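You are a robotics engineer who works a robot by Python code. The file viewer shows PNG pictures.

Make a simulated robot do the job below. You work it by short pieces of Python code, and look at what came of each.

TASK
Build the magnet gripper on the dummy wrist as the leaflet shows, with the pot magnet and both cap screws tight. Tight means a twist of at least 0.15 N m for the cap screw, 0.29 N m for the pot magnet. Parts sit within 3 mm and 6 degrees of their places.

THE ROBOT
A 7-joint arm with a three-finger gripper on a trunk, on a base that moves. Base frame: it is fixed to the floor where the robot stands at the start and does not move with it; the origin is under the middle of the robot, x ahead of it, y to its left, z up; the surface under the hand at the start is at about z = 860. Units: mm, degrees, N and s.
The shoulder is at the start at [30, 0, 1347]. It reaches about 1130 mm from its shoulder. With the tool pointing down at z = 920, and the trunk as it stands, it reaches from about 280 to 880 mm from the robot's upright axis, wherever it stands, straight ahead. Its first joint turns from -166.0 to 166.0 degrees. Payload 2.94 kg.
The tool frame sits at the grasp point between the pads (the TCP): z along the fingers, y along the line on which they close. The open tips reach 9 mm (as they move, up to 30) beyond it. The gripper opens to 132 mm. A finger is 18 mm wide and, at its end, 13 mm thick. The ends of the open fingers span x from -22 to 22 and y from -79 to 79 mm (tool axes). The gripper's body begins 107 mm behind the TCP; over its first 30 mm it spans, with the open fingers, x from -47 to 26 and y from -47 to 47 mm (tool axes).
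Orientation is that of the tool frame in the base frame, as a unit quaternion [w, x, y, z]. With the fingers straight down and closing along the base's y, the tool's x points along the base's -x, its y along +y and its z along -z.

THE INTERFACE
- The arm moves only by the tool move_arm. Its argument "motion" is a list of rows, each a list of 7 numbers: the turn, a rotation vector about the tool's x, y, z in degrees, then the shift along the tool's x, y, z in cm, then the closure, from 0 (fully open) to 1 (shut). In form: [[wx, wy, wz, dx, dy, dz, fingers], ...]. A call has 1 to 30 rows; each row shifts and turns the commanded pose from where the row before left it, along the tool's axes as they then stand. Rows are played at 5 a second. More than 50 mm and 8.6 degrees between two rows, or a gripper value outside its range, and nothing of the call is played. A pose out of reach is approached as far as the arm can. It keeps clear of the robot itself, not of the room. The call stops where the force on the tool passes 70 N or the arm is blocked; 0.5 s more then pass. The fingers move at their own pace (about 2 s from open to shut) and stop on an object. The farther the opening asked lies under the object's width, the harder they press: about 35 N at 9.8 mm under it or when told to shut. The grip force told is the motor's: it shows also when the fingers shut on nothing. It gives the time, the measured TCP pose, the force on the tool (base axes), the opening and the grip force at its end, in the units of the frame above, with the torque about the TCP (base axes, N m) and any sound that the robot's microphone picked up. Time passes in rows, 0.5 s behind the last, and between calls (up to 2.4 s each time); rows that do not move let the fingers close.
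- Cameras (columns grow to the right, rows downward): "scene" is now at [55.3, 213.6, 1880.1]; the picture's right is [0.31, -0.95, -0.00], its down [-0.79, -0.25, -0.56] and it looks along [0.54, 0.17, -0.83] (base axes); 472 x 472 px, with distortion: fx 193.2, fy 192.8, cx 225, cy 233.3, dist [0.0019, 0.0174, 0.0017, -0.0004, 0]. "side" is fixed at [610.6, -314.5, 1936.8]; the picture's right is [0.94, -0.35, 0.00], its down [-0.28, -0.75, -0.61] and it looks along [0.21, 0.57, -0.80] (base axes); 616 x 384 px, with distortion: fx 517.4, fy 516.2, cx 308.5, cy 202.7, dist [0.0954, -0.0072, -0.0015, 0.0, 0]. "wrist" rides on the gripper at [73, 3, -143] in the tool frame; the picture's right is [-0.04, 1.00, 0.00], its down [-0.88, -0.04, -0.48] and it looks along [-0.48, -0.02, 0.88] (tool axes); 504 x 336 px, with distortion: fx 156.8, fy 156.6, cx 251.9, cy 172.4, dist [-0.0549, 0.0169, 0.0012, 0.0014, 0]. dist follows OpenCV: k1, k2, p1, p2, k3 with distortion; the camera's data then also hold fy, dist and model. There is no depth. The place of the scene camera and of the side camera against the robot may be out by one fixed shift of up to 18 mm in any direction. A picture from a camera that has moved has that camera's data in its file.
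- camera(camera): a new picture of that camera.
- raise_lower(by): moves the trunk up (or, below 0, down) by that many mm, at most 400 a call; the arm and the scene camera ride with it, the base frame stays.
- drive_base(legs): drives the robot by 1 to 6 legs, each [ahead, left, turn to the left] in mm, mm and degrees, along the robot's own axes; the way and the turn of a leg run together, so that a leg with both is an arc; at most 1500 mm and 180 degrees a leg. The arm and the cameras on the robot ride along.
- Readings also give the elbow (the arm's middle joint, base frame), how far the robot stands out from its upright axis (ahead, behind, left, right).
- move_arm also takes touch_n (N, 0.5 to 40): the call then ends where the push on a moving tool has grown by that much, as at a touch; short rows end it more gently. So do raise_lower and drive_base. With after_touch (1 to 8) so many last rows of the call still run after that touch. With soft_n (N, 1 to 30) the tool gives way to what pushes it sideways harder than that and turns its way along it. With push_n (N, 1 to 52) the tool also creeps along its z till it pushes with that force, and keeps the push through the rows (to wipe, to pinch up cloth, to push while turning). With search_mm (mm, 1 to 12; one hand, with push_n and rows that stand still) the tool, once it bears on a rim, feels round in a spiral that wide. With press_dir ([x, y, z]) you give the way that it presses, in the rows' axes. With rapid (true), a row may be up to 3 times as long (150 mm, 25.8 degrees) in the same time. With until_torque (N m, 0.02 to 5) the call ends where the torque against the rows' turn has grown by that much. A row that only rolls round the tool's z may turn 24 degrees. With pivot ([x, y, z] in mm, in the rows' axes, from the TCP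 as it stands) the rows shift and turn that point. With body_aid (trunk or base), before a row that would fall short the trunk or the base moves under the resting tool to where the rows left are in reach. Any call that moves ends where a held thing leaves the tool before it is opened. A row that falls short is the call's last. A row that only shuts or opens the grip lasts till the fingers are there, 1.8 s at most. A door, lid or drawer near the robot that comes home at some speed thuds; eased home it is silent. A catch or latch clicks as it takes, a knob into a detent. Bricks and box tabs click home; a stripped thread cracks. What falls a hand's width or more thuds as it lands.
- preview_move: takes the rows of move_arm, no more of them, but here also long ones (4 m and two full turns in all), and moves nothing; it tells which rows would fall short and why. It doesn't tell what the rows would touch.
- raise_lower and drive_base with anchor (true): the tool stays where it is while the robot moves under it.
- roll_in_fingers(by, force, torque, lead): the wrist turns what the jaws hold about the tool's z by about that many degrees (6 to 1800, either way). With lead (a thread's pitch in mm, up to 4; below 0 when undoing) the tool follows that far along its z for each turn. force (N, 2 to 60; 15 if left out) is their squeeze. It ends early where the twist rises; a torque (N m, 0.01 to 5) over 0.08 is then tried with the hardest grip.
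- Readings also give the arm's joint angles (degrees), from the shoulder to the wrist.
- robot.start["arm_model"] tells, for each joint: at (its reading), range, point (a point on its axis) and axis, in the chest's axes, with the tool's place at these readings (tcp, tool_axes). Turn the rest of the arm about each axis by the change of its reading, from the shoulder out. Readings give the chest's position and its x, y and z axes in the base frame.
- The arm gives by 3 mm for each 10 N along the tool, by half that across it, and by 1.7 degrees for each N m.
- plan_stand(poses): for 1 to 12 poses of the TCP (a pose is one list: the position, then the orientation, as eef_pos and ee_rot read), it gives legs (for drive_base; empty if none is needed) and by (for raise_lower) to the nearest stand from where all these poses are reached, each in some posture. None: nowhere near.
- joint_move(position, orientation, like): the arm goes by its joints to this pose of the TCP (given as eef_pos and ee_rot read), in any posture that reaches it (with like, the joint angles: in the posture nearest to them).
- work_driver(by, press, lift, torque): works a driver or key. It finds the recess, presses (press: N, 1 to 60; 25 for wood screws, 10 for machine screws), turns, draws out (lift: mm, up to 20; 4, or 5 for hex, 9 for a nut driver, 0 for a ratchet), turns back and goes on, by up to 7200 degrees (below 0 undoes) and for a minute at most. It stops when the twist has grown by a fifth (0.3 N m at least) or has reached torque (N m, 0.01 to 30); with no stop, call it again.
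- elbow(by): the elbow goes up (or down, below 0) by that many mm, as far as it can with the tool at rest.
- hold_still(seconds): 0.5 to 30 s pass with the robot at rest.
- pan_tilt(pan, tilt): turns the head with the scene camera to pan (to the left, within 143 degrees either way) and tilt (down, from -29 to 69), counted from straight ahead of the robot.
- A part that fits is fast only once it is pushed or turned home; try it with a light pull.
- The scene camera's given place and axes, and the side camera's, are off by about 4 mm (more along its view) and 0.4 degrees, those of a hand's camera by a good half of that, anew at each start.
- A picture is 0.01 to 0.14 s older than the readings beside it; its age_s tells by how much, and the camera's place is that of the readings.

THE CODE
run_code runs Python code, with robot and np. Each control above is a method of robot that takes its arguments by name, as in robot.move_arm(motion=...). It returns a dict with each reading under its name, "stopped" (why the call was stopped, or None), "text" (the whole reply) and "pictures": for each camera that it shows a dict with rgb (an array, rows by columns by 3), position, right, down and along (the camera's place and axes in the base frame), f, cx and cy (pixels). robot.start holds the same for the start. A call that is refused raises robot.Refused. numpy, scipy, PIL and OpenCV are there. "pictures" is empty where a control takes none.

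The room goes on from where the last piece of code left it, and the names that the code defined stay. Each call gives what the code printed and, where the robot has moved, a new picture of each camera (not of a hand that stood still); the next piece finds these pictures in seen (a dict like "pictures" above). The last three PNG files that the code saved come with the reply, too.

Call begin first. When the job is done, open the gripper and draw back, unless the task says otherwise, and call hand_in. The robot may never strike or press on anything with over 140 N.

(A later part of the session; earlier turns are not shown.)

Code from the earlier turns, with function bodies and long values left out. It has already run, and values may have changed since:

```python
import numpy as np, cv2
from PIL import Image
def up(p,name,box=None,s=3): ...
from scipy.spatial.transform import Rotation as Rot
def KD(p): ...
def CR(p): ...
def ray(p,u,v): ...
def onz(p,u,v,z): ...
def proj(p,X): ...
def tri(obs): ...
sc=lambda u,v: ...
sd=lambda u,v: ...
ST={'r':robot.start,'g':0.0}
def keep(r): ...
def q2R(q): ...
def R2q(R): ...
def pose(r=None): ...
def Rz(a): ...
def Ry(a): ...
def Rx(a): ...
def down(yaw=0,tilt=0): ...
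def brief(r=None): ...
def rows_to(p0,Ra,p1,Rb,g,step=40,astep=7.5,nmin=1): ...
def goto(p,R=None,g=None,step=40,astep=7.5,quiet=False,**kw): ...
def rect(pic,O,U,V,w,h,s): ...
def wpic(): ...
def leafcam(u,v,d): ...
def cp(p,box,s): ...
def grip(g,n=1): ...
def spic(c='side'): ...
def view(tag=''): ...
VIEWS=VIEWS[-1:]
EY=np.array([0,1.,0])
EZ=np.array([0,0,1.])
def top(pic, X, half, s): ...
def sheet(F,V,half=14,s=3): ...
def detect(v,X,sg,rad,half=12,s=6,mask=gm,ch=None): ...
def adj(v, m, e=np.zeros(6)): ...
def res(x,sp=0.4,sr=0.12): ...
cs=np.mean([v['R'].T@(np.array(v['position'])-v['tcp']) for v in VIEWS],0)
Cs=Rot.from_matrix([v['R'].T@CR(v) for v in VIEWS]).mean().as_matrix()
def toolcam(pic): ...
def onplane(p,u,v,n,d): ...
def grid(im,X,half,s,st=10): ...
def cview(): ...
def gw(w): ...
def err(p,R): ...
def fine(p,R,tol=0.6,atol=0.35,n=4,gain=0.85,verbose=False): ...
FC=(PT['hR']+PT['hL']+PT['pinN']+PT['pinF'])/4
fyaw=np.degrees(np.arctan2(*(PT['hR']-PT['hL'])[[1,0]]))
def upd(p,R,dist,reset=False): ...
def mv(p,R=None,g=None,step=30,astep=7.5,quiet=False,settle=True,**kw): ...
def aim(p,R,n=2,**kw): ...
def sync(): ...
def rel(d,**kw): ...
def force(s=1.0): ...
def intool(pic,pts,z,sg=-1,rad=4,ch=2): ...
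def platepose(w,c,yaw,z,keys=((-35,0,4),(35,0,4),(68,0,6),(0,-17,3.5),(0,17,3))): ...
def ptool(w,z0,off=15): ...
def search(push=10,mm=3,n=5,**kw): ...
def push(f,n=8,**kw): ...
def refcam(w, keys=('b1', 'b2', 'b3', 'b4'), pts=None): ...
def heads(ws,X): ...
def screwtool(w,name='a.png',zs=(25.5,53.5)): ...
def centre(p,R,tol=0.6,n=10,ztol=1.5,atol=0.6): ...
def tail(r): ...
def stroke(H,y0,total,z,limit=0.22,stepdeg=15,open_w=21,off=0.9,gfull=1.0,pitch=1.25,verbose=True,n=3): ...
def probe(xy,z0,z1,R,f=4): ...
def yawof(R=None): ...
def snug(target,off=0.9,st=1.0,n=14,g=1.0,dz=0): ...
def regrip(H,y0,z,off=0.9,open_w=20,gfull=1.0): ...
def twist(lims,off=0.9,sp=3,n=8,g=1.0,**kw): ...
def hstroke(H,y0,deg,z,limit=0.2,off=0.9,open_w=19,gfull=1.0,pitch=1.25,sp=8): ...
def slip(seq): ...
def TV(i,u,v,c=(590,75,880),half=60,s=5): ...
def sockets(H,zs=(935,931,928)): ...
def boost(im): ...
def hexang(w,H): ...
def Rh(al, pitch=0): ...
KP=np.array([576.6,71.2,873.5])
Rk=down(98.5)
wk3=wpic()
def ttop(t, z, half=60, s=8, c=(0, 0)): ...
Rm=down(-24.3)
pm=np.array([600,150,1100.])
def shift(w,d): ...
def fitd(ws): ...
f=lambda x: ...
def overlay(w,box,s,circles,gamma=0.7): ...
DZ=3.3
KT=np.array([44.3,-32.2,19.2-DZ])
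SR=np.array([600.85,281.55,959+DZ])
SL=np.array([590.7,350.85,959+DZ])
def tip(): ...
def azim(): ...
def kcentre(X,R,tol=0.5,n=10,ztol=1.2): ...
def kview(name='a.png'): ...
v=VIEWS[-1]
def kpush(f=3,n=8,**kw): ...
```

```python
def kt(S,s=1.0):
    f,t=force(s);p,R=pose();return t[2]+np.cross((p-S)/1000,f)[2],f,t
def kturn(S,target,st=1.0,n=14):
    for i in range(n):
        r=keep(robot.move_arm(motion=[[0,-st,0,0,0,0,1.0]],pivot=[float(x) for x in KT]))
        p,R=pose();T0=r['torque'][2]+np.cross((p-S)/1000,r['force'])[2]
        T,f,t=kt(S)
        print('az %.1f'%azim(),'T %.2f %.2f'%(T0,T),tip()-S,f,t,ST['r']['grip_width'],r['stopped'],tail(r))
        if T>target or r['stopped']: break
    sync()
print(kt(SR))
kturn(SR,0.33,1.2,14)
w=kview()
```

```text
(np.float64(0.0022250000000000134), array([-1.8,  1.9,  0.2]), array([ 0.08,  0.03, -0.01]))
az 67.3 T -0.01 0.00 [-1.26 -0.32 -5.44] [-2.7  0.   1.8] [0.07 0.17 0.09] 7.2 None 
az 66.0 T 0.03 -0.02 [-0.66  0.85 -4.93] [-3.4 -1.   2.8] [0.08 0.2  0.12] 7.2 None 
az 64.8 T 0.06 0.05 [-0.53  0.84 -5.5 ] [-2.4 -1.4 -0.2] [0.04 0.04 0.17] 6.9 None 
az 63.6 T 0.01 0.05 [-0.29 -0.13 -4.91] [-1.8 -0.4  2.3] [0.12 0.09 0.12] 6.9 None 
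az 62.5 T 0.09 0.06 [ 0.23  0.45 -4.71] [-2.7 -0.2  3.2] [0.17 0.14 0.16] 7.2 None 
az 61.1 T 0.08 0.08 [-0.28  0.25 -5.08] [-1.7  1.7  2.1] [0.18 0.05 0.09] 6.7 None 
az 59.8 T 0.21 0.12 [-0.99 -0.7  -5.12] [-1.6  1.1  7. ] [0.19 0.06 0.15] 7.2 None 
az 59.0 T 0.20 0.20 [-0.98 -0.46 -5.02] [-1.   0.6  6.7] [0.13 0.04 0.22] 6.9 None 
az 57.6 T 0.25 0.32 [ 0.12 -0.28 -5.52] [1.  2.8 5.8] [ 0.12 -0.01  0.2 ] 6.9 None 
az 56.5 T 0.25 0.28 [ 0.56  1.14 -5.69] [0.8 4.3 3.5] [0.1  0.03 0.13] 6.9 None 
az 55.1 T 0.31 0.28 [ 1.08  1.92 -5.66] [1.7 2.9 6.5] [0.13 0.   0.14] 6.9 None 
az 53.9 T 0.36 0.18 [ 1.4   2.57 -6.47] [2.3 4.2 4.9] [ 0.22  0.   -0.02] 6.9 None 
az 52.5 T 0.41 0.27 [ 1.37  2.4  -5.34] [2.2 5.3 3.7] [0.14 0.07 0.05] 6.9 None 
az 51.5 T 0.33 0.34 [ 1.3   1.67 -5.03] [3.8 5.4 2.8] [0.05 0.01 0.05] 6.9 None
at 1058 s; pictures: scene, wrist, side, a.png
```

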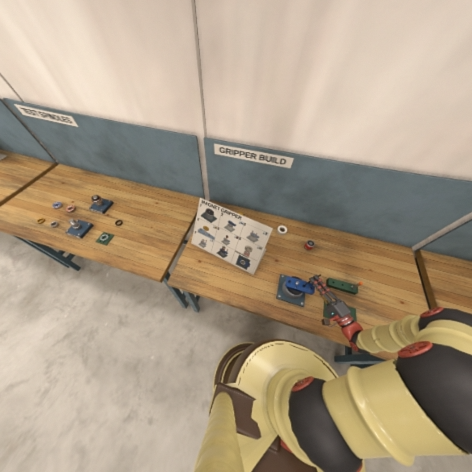

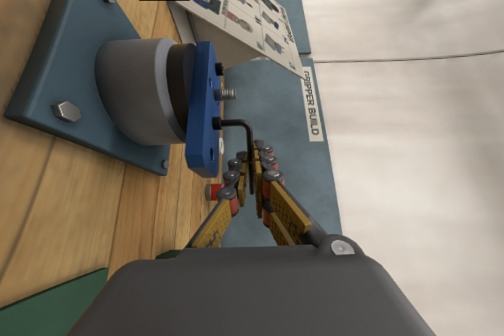

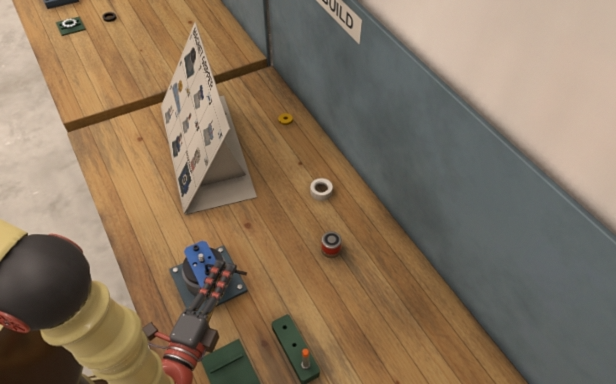

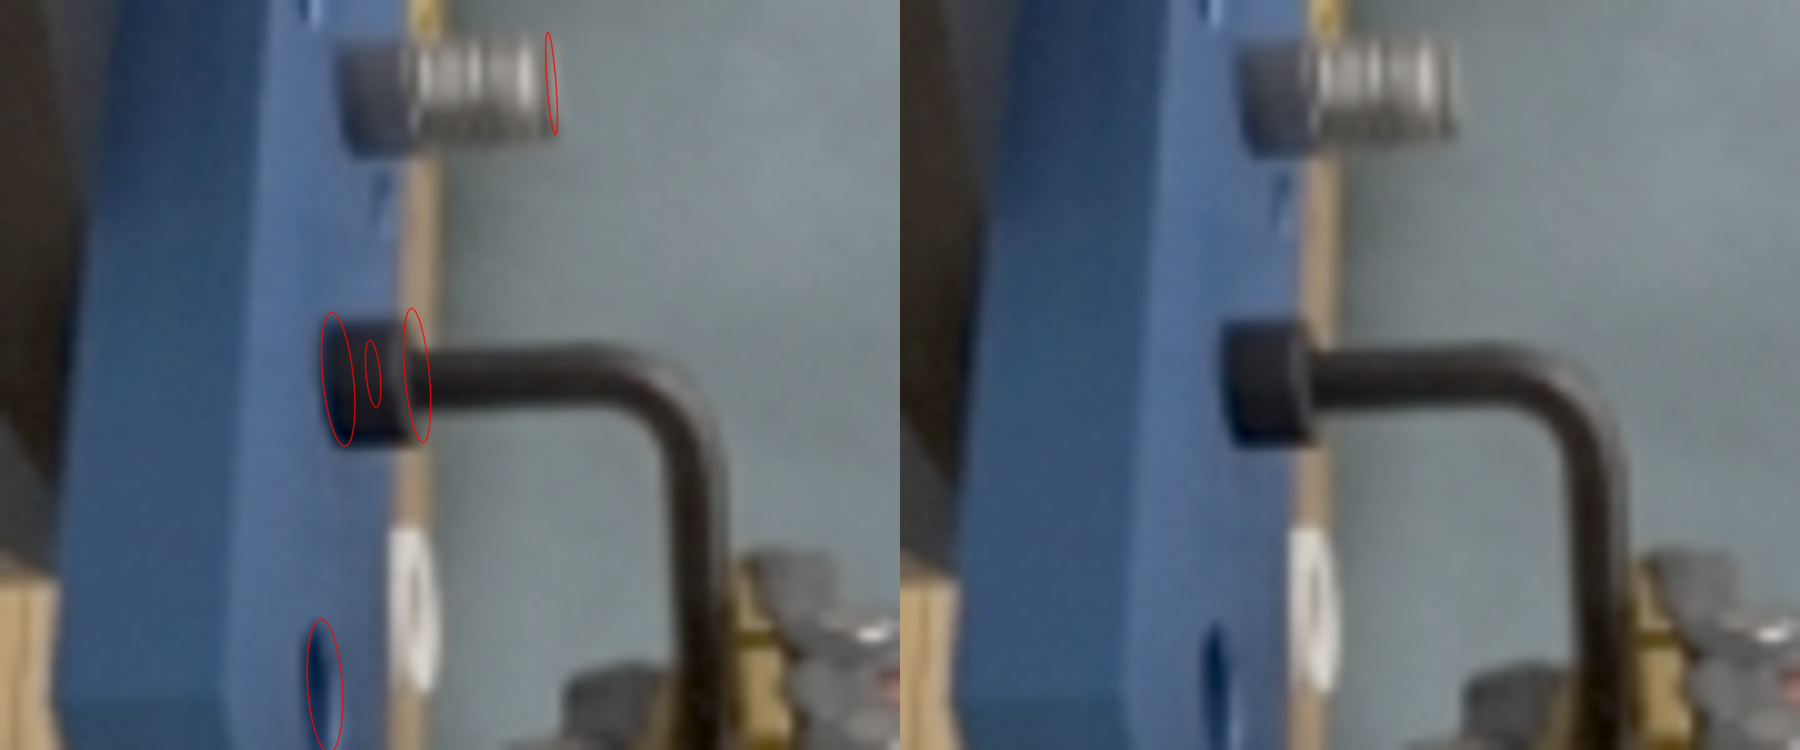

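```python
print(kt(SR,2.0))
for i in range(8):
    r=keep(robot.move_arm(motion=[[0,1.0,0,0,0,0,1.0]],pivot=[float(x) for x in KT]))
    T,f,t=kt(SR);print('az %.1f T %.2f'%(azim(),T),tip()-SR,f,t,ST['r']['grip_width'])
    if T<0.04: break
sync()
```

```text
(np.float64(0.23813500000000018), array([3.1, 5. , 3.8]), array([ 0.06,  0.  , -0.01]))
az 52.1 T 0.07 [ 1.33  1.43 -5.04] [1.9 1.9 4. ] [ 0.17  0.1  -0.05] 6.9
az 53.2 T 0.05 [ 0.86  1.   -5.06] [1.9 2.3 3.5] [ 0.13  0.06 -0.08] 6.9
az 54.0 T -0.01 [ 0.26  0.64 -5.  ] [-0.1  1.8  2.6] [ 0.13  0.08 -0.05] 6.9
at 1065 s; pictures: scene, wrist, side
```

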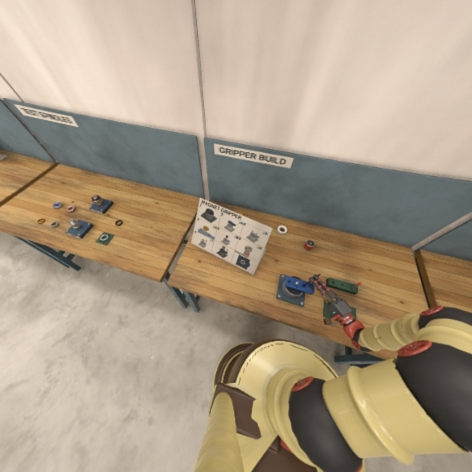

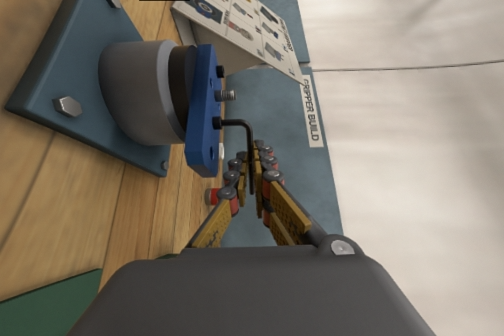

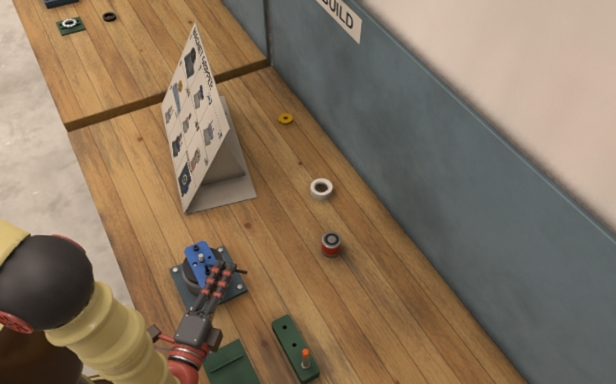

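```python
for i in range(4):
    r=rel([0,0,2.5],step=1,quiet=True);print(tip()-SR,ST['r']['force'],ST['r']['torque'],ST['r']['grip_width'],r['stopped'])
    if ST['r']['force'][2]<-5: break
else:
    rel([0,0,45],step=5)
wk4=wpic()
Image.fromarray(np.hstack([ttop(toolcam(wk3),19.2),ttop(toolcam(wk4),19.2)])).save('a.png')
```

```text
[ 0.62  1.11 -4.48] [0.9, 1.3, -2.9] [-0.05, -0.13, -0.05] 6.9 None
[ 0.56  1.04 -1.1 ] [0.3, 1.0, 0.8] [0.02, 0.02, -0.04] 6.9 None
[ 0.51 -0.25  1.31] [0.3, 0.0, -1.5] [0.03, 0.0, 0.01] 6.9 None
[-1.29 -1.95  2.91] [0.9, -0.7, -0.3] [0.04, -0.01, 0.02] 6.9 None
t 1072.9 p [ 625.4  243.  1045.6] yaw 27.3 z [0.581, 0.814, -0.005] F [-0.2, -0.5, -0.7] T [-0.05, 0.02, 0.01] w 6.9 ff 34.3 stop None
at 1073 s; pictures: scene, wrist, side, a.png
```

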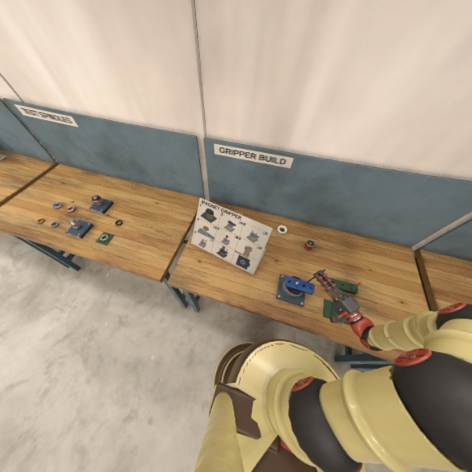

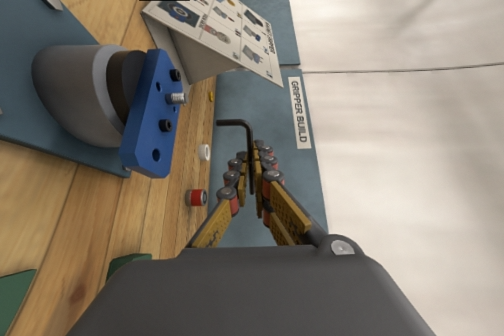

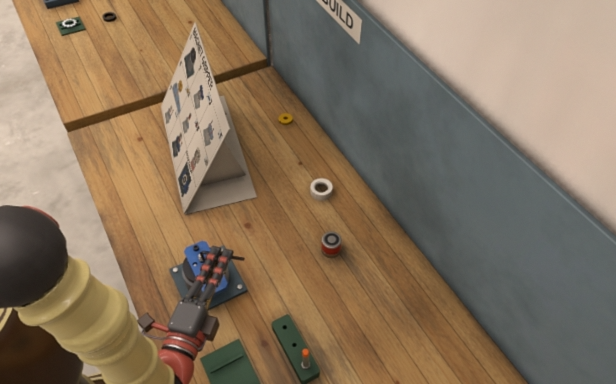

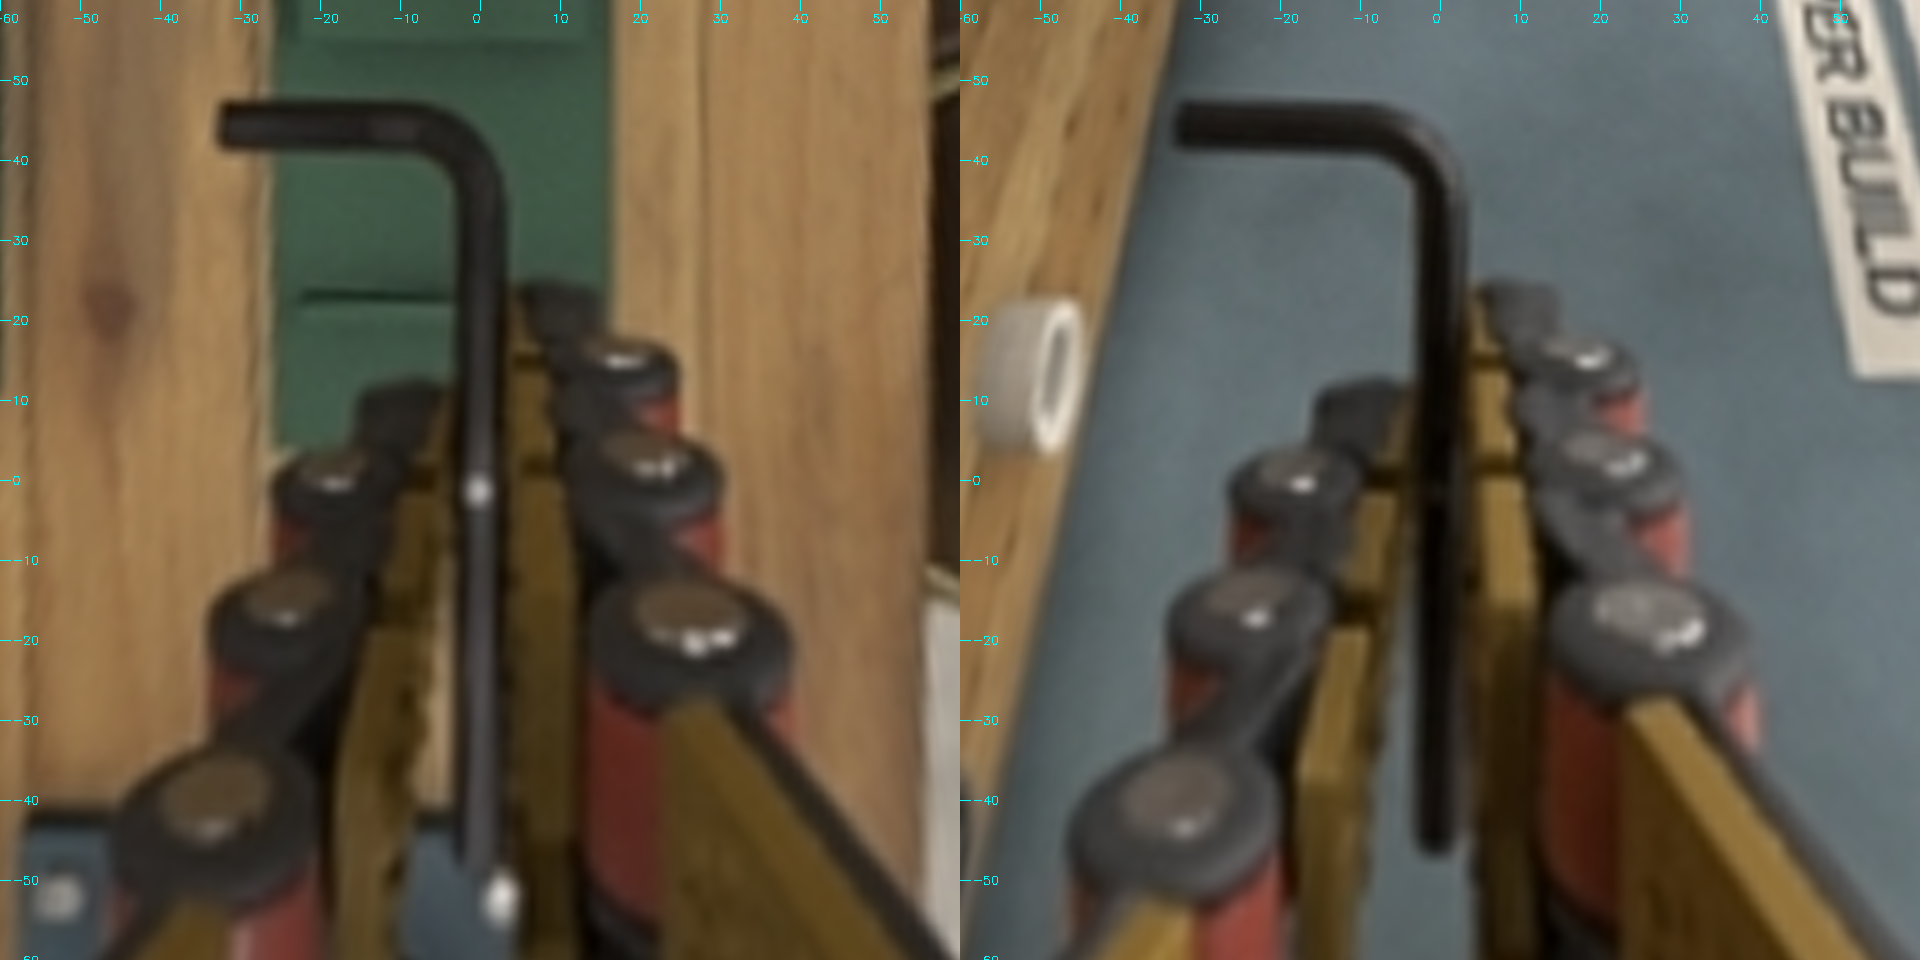

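```python
KT=np.array([44.3,-32.2,14.5])
Ra=Rh(66.5)
mv(SL+[0,0,45]-Ra@KT,Ra,step=8,astep=3)
mv(SL+[0,0,20]-Ra@KT,Ra,step=5,touch_n=6)
mv(SL+[0,0,6]-Ra@KT,Ra,step=3,touch_n=6)
kcentre(SL+[0,0,2.5],Ra,tol=0.7,n=6);print(force())
w=kview()
```

```text
t 1076.0 p [ 625.6  320.2 1039.4] yaw -75.1 z [0.396, 0.918, -0.002] F [-0.2, 0.7, -0.4] T [0.02, 0.01, 0.03] w 6.9 ff 34.1 stop None
t 1078.1 p [ 628.1  321.4 1013.5] yaw -75.1 z [0.396, 0.918, -0.002] F [-0.7, 0.1, -0.3] T [-0.05, 0.01, -0.01] w 6.9 ff 34.8 stop None
t 1080.0 p [626.1 320.8 999.5] yaw -128.2 z [0.396, 0.918, 0.001] F [-0.4, 0.2, -0.1] T [-0.01, 0.01, -0.01] w 6.9 ff 35.4 stop None
kcentre 2 tip err [ 0.05 -0.33 -0.74] [ 0.15  0.3  -0.32]
(array([-0.1,  0. , -0.3]), array([ 0.02,  0.01, -0.03]))
at 1084 s; pictures: scene, wrist, side, a.png
```

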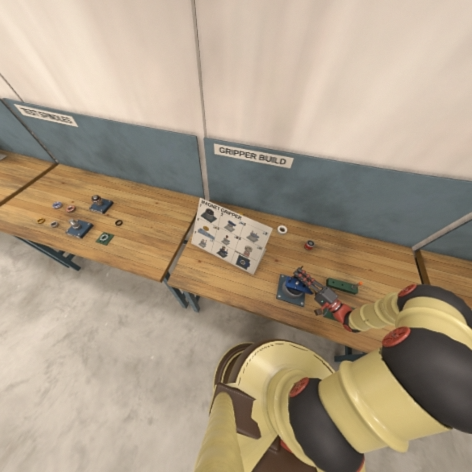

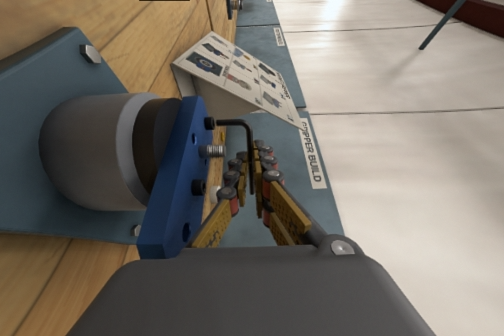

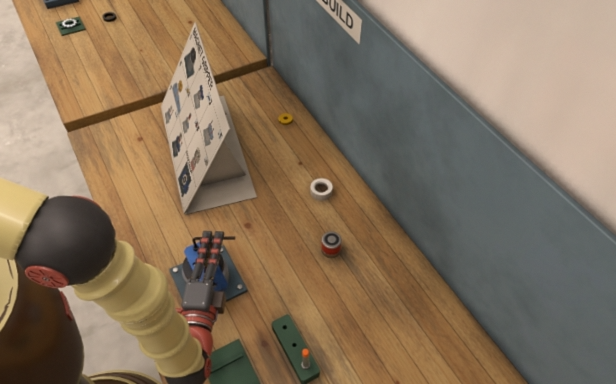

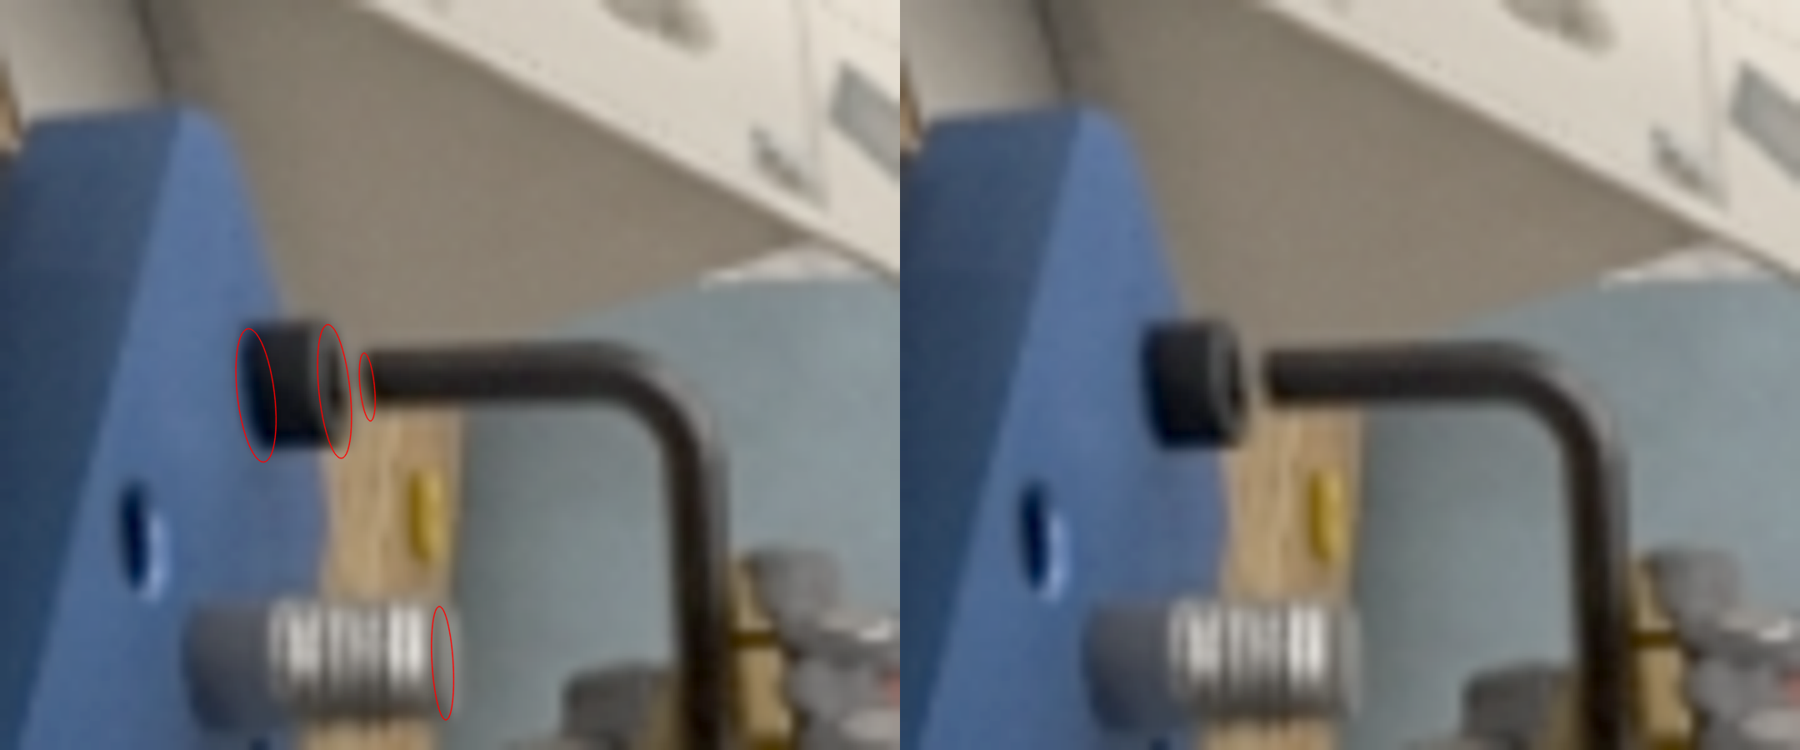

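```python
t=toolcam(w);t['position']=t['position']-DZ*EZ
im=np.ascontiguousarray(rect(t,np.array([9,-60,-120.]),EY,EZ,80,160,6))
for z in range(-120,40,10): cv2.line(im,(0,(z+120)*6),(15,(z+120)*6),(0,255,255),1);cv2.putText(im,str(z),(17,(z+120)*6+4),0,0.4,(0,255,255),1)
for y in range(-60,20,10): cv2.line(im,((y+60)*6,0),((y+60)*6,960),(0,255,255),1);cv2.putText(im,str(y),((y+60)*6+2,950),0,0.4,(0,255,255),1)
Image.fromarray(np.hstack([im,np.array(Image.fromarray(spic()['rgb']).crop((160,215,256,311)).resize((960,960),Image.BICUBIC))])).save('a.png')
PO=[FC+[0,0,14+DZ]+Rz(fyaw)@np.array([a,b,0]) for a,b in [(78,-27),(86,-19),(86,0),(86,19),(78,27),(60,-27),(60,27)]]
for al in (68.5,66,60,55,52):
    R=Rh(al);p=SL+[0,0,-5]-R@KT
    print(al,[np.round(R.T@(X-p)).astype(int).tolist() for X in PO])
```

```text
68.5 [[12, -35, -97], [1, -35, -100], [-16, -35, -90], [-32, -35, -81], [-35, -35, -70], [21, -35, -81], [-26, -35, -54]]
66 [[7, -35, -95], [-4, -35, -98], [-20, -35, -88], [-36, -35, -78], [-39, -35, -67], [16, -35, -80], [-29, -35, -51]]
60 [[-5, -35, -91], [-16, -35, -92], [-31, -35, -80], [-46, -35, -69], [-47, -35, -57], [7, -35, -77], [-36, -35, -43]]
55 [[-14, -35, -86], [-25, -35, -87], [-39, -35, -74], [-52, -35, -60], [-53, -35, -49], [-1, -35, -73], [-40, -35, -36]]
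52 [[-19, -35, -83], [-30, -35, -83], [-43, -35, -69], [-56, -35, -55], [-56, -35, -44], [-6, -35, -71], [-43, -35, -32]]
at 1084 s; pictures: a.png
```

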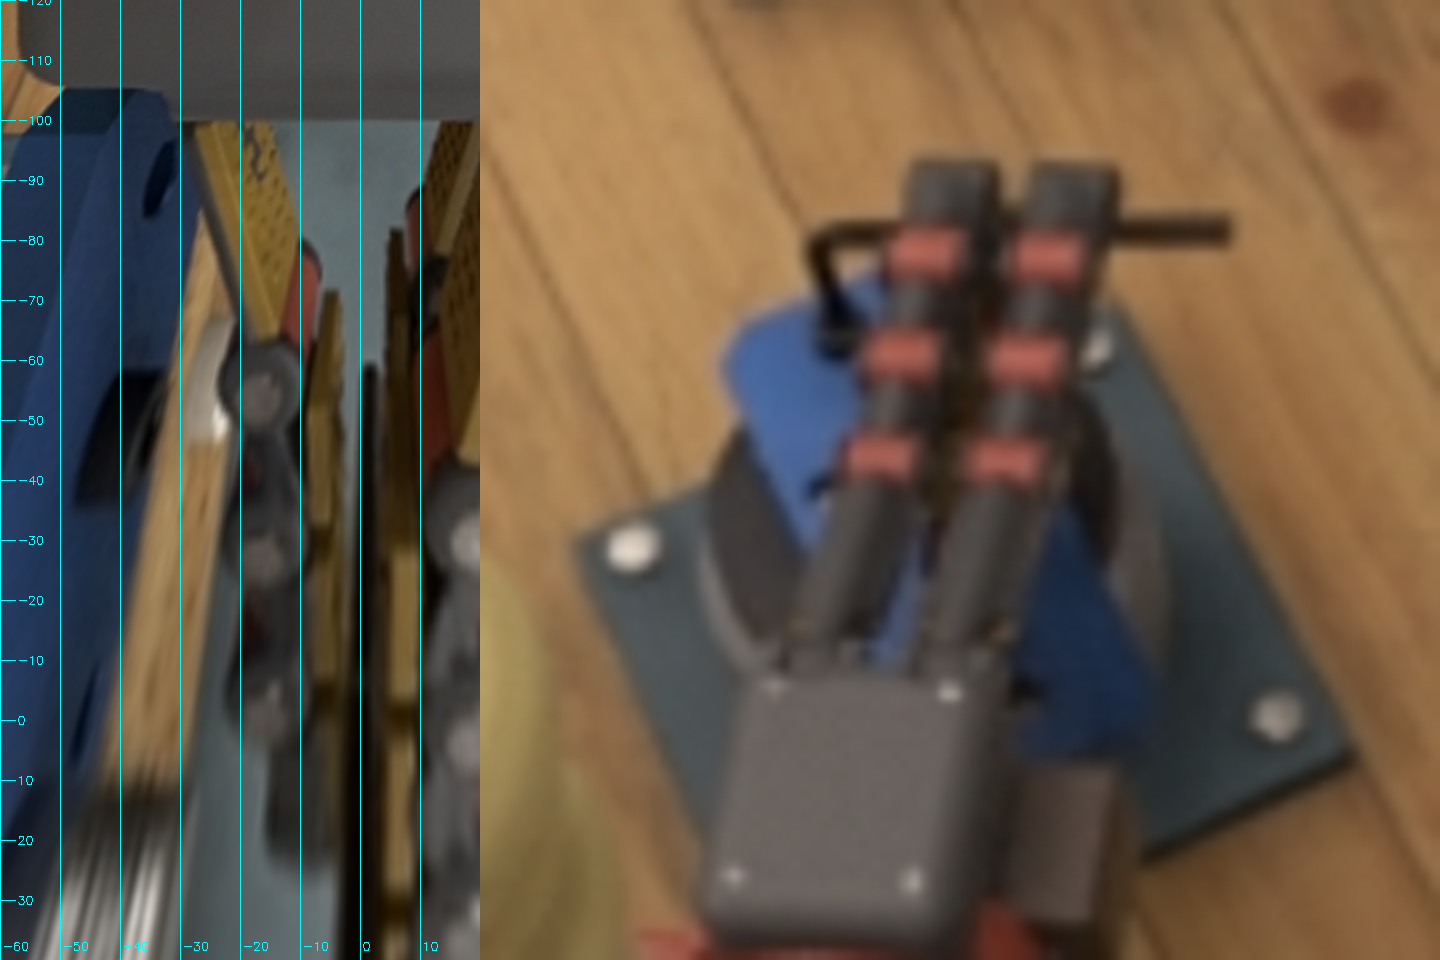

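```python
KT=np.array([44.0,-32.2,14.3])
Ra=Rh(65.5,1.2)
kcentre(SL+[0,0,2.0],Ra,tol=0.7,n=6)
kpush(3,8);print(tip()-SL)
kpush(4,5,search_mm=2);print(tip()-SL,force())
w=kview()
```

```text
kcentre 6 tip err [-0.46 -0.46 -0.01] [-0.14  0.29  0.15]
az 65.2 tip [590.78 350.93 961.  ] [1.2, -1.5, 2.6] [0.05, 0.08, 0.0] 6.9 None 
[ 0.08  0.08 -1.3 ]
az 65.9 tip [589.22 348.92 956.81] [-0.1, 0.2, 0.1] [-0.03, -0.02, -0.06] 6.9 stopped in row 5: it sank and bears again, or is held from two sides; the commanded pose is now the measured one stopped in row 5: it sank and bears again, or is held from two sides; the commanded pose is now the measured one
[-1.48 -1.93 -5.49] (array([ 0.8,  0.6, -0.8]), array([ 0.  , -0.01, -0.03]))
at 1099 s; pictures: scene, wrist, side, a.png
```

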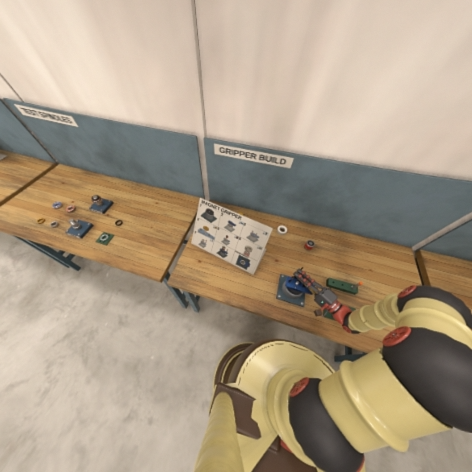

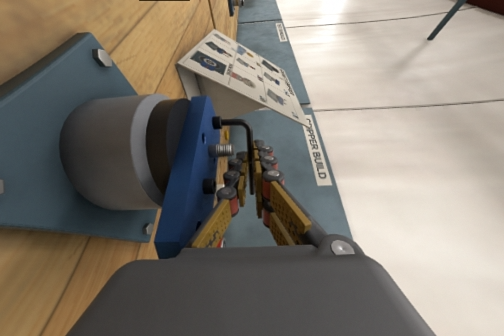

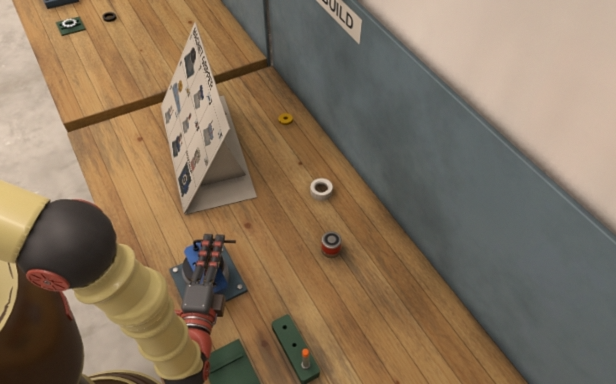

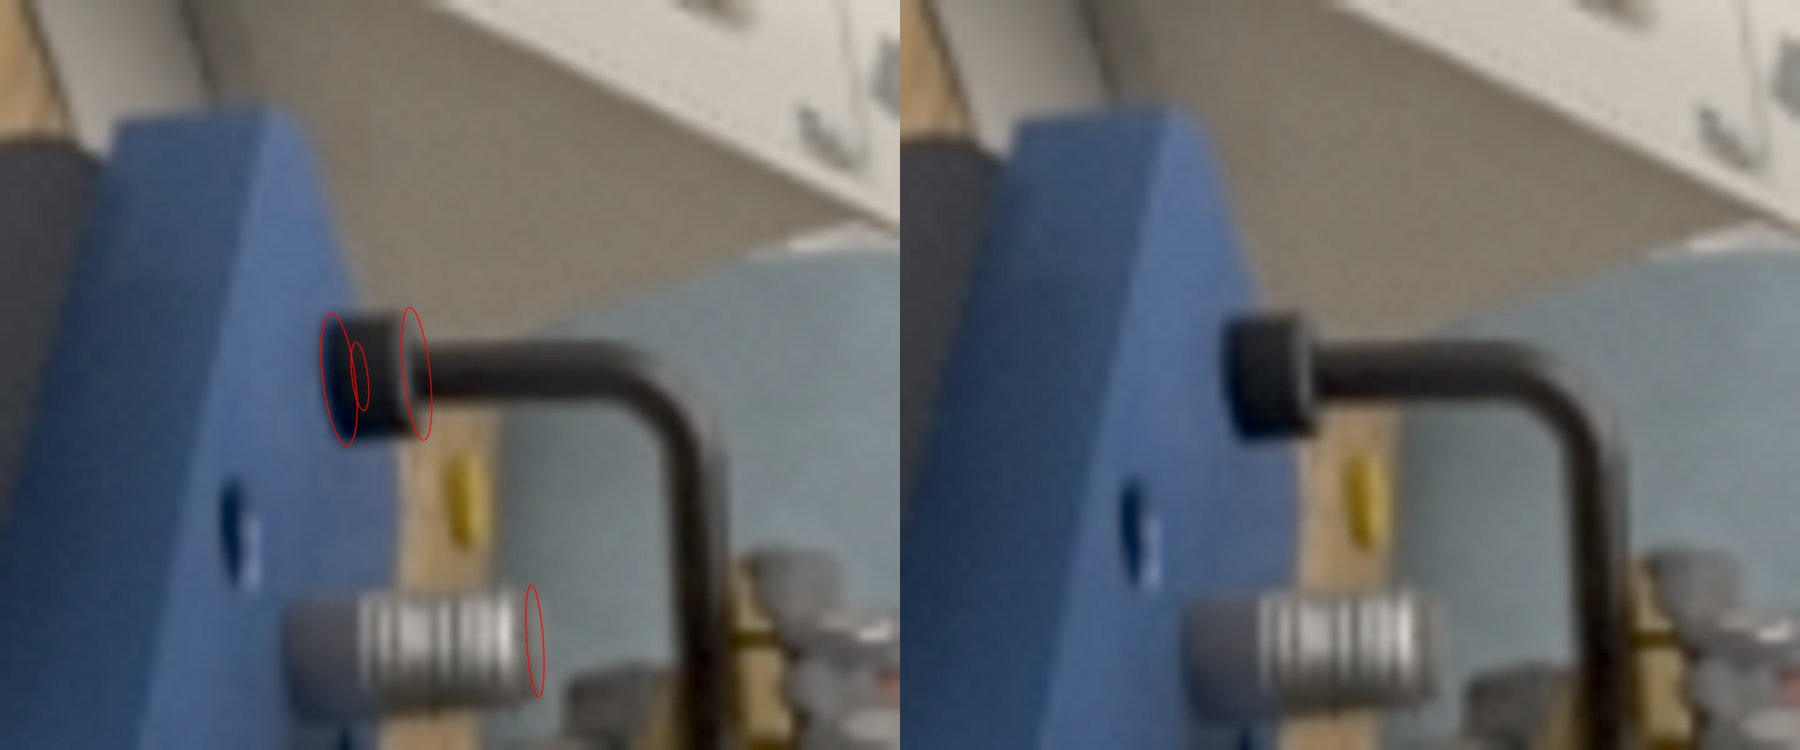

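```python
KT=np.array([44.2,-32.2,16.2])
print(kt(SL))
kturn(SL,0.29,1.2,12)
w=kview()
```

```text
(np.float64(0.03690499999999999), array([-0.1,  1.2, -1.2]), array([-0.01,  0.  ,  0.  ]))
az 64.3 T 0.04 -0.00 [-0.48  0.1  -4.41] [-0.3  0.6 -0.2] [-0.04 -0.02 -0.01] 6.9 None 
az 63.6 T 0.03 0.06 [ 0.33  0.29 -3.91] [ 0.5 -0.1  0.8] [0.03 0.12 0.05] 6.9 None 
az 62.1 T 0.03 0.03 [-0.92  1.01 -5.21] [-1.4  0.2 -0.7] [-0.03  0.05  0.07] 6.9 None 
az 61.1 T 0.08 0.03 [-0.91  1.28 -5.21] [-0.2  0.2 -0.3] [-0.07  0.06  0.03] 6.9 None 
az 59.6 T 0.28 0.26 [ 0.81  0.52 -4.87] [ 3.4  2.8 -1.3] [-0.09 -0.06  0.05] 6.9 None 
az 58.8 T 0.36 0.29 [ 1.44  1.76 -3.67] [3.3 1.4 2. ] [-0.07 -0.12  0.13] 6.9 None 
az 57.6 T 0.39 0.38 [ 0.06  1.61 -5.11] [3.1 4.5 1.5] [-0.03 -0.09  0.14] 6.9 None
at 1111 s; pictures: scene, wrist, side, a.png
```

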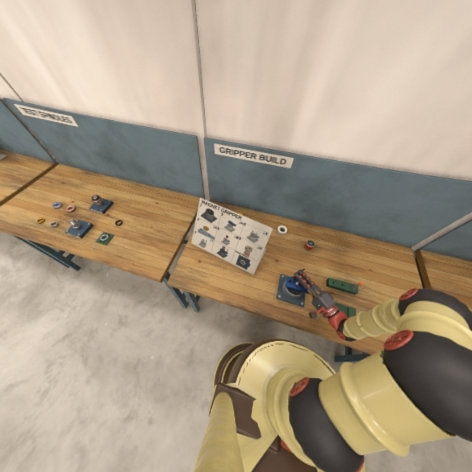

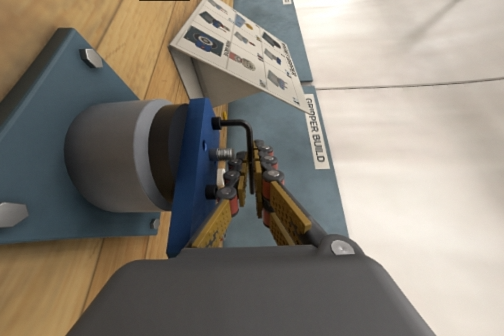

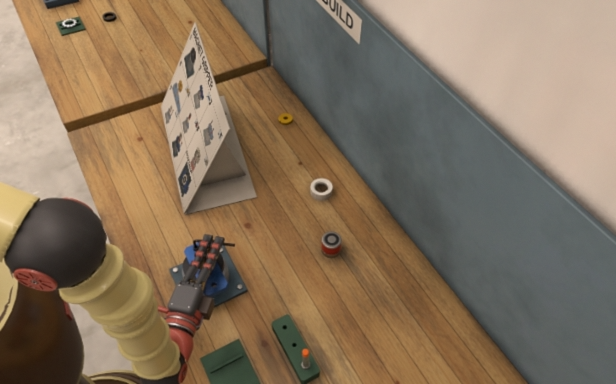

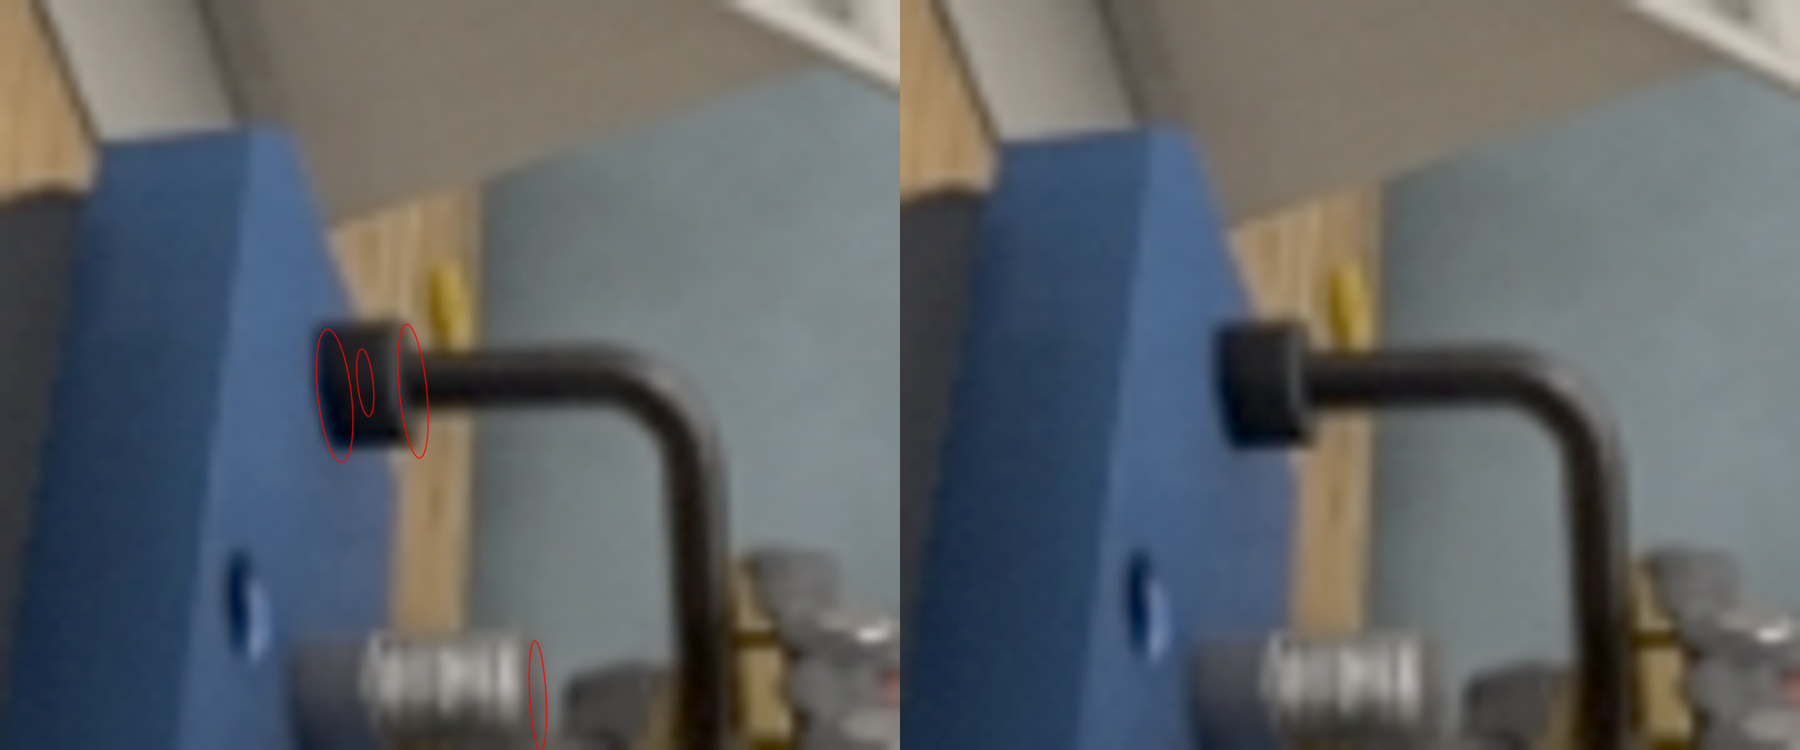

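```python
for i in range(8):
    r=keep(robot.move_arm(motion=[[0,1.0,0,0,0,0,1.0]],pivot=[float(x) for x in KT]))
    T,f,t=kt(SL);print('az %.1f T %.2f'%(azim(),T),tip()-SL,f,t,ST['r']['grip_width'])
    if T<0.05: break
sync()
for i in range(4):
    r=rel([0,0,2.5],step=1,quiet=True);print(tip()-SL,ST['r']['force'],ST['r']['torque'],ST['r']['grip_width'],r['stopped'])
    if ST['r']['force'][2]<-5: break
else:
    rel([0,0,60],step=5)
wk5=wpic()
Image.fromarray(np.hstack([ttop(toolcam(wk3),19.2),ttop(toolcam(wk5),19.2)])).save('a.png')
```

```text
az 58.0 T 0.20 [ 0.23  1.66 -5.15] [2.6 4.  1.9] [ 0.03 -0.04 -0.01] 6.9
az 59.0 T 0.06 [ 1.03  1.46 -5.24] [1.1 3.2 1.7] [ 0.06  0.06 -0.08] 6.9
az 60.0 T 0.02 [ 0.96  1.17 -5.28] [1.3 1.3 0.9] [ 0.05  0.01 -0.07] 6.9
[ 0.2  -0.65 -3.06] [2.5, -0.6, -1.1] [-0.07, -0.08, -0.02] 6.9 None
[ 0.24 -0.9   0.64] [-0.1, 0.2, 0.1] [-0.01, 0.02, -0.01] 6.9 None
[0.94 0.4  1.74] [0.4, 0.5, -0.7] [0.01, -0.01, 0.0] 6.9 None
[1.53 0.23 3.69] [-0.3, 0.1, -0.1] [0.03, -0.01, -0.03] 6.9 None
t 1124.3 p [ 619.8  315.5 1059. ] yaw -78.3 z [0.497, 0.868, -0.015] F [-0.4, 0.8, -0.3] T [-0.06, -0.02, 0.02] w 6.9 ff 34.9 stop None
at 1125 s; pictures: scene, wrist, side, a.png
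```

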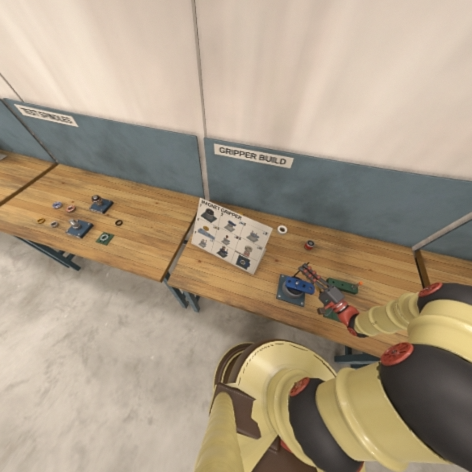

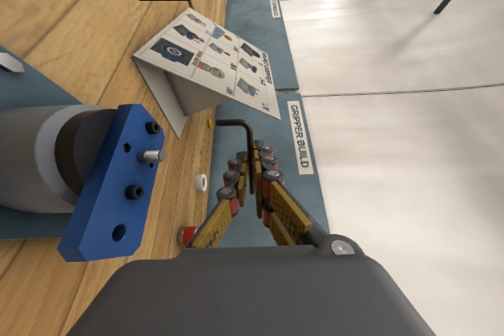

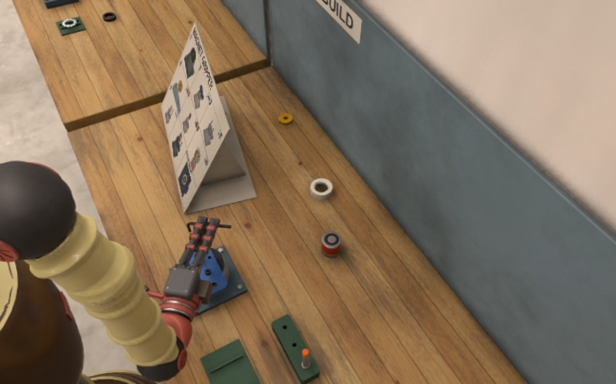

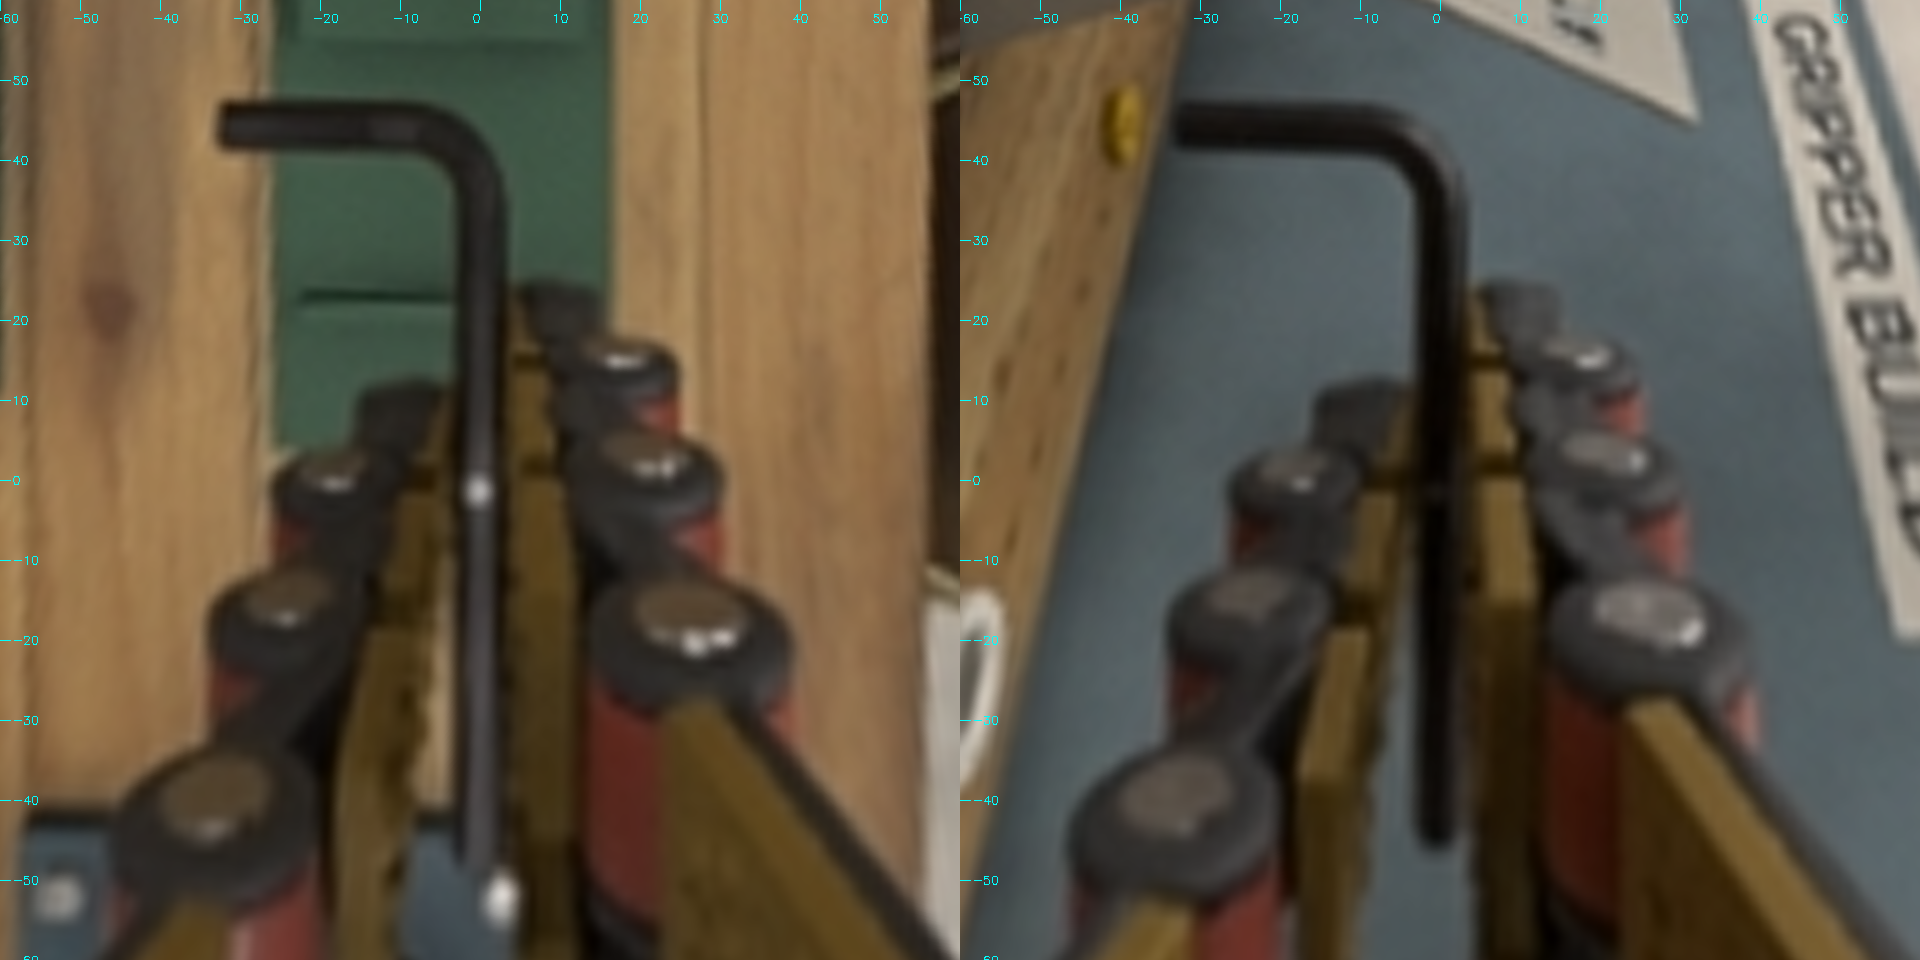

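```python
mv([630,250,1085],Rh(65.7,20),step=12,astep=4,quiet=True)
mv([640,230,1095],Rh(65.7,55),step=12,astep=4,quiet=True)
mv(pm,Rm,step=12,astep=4);print(ST['r']['joint angles'])
mv([KP[0],KP[1],1050],Rk,step=15,astep=6)
mv([KP[0],KP[1],915],Rk,step=10)
centre([576.4,71.4,900],Rk,tol=1.0,n=5)
r=mv([576.4,71.4,889],Rk,step=1,touch_n=2.5)
w=cview();up(w,'a.png',(200,90,310,220),8)
```

```text
t 1133.1 p [ 599.2  149.2 1103.8] yaw -24.2 z [-0.002, -0.002, -1.0] F [-1.0, 0.0, -1.2] T [0.06, -0.01, -0.01] w 6.9 ff 34.8 stop None
[24.1, 4.8, 40.3, 102.5, 0.2, 32.4, 8.7]
t 1138.3 p [ 574.7   70.3 1047.4] yaw 98.8 z [-0.001, -0.004, -1.0] F [-0.6, 0.7, 0.5] T [0.03, 0.0, -0.04] w 6.9 ff 34.7 stop None
t 1142.2 p [576.7  72.  916.6] yaw 98.2 z [-0.003, 0.003, -1.0] F [-0.4, -1.4, -0.3] T [-0.02, 0.01, 0.0] w 6.9 ff 34.5 stop None
centre 1 tries, err [ 0.4 -0.9  0.1] [-0.43  0.37 -0.26]
t 1146.4 p [576.6  72.  896.4] yaw 98.7 z [0.001, 0.004, -1.0] F [0.0, -0.2, -0.1] T [0.02, -0.01, -0.02] w 6.9 ff 34.6 stop stopped in row 6: the force on the tool changed by as much as was asked; the commanded pose now lies on the row's line, as far along as the tool got
at 1147 s; pictures: scene, wrist, side, a.png
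```

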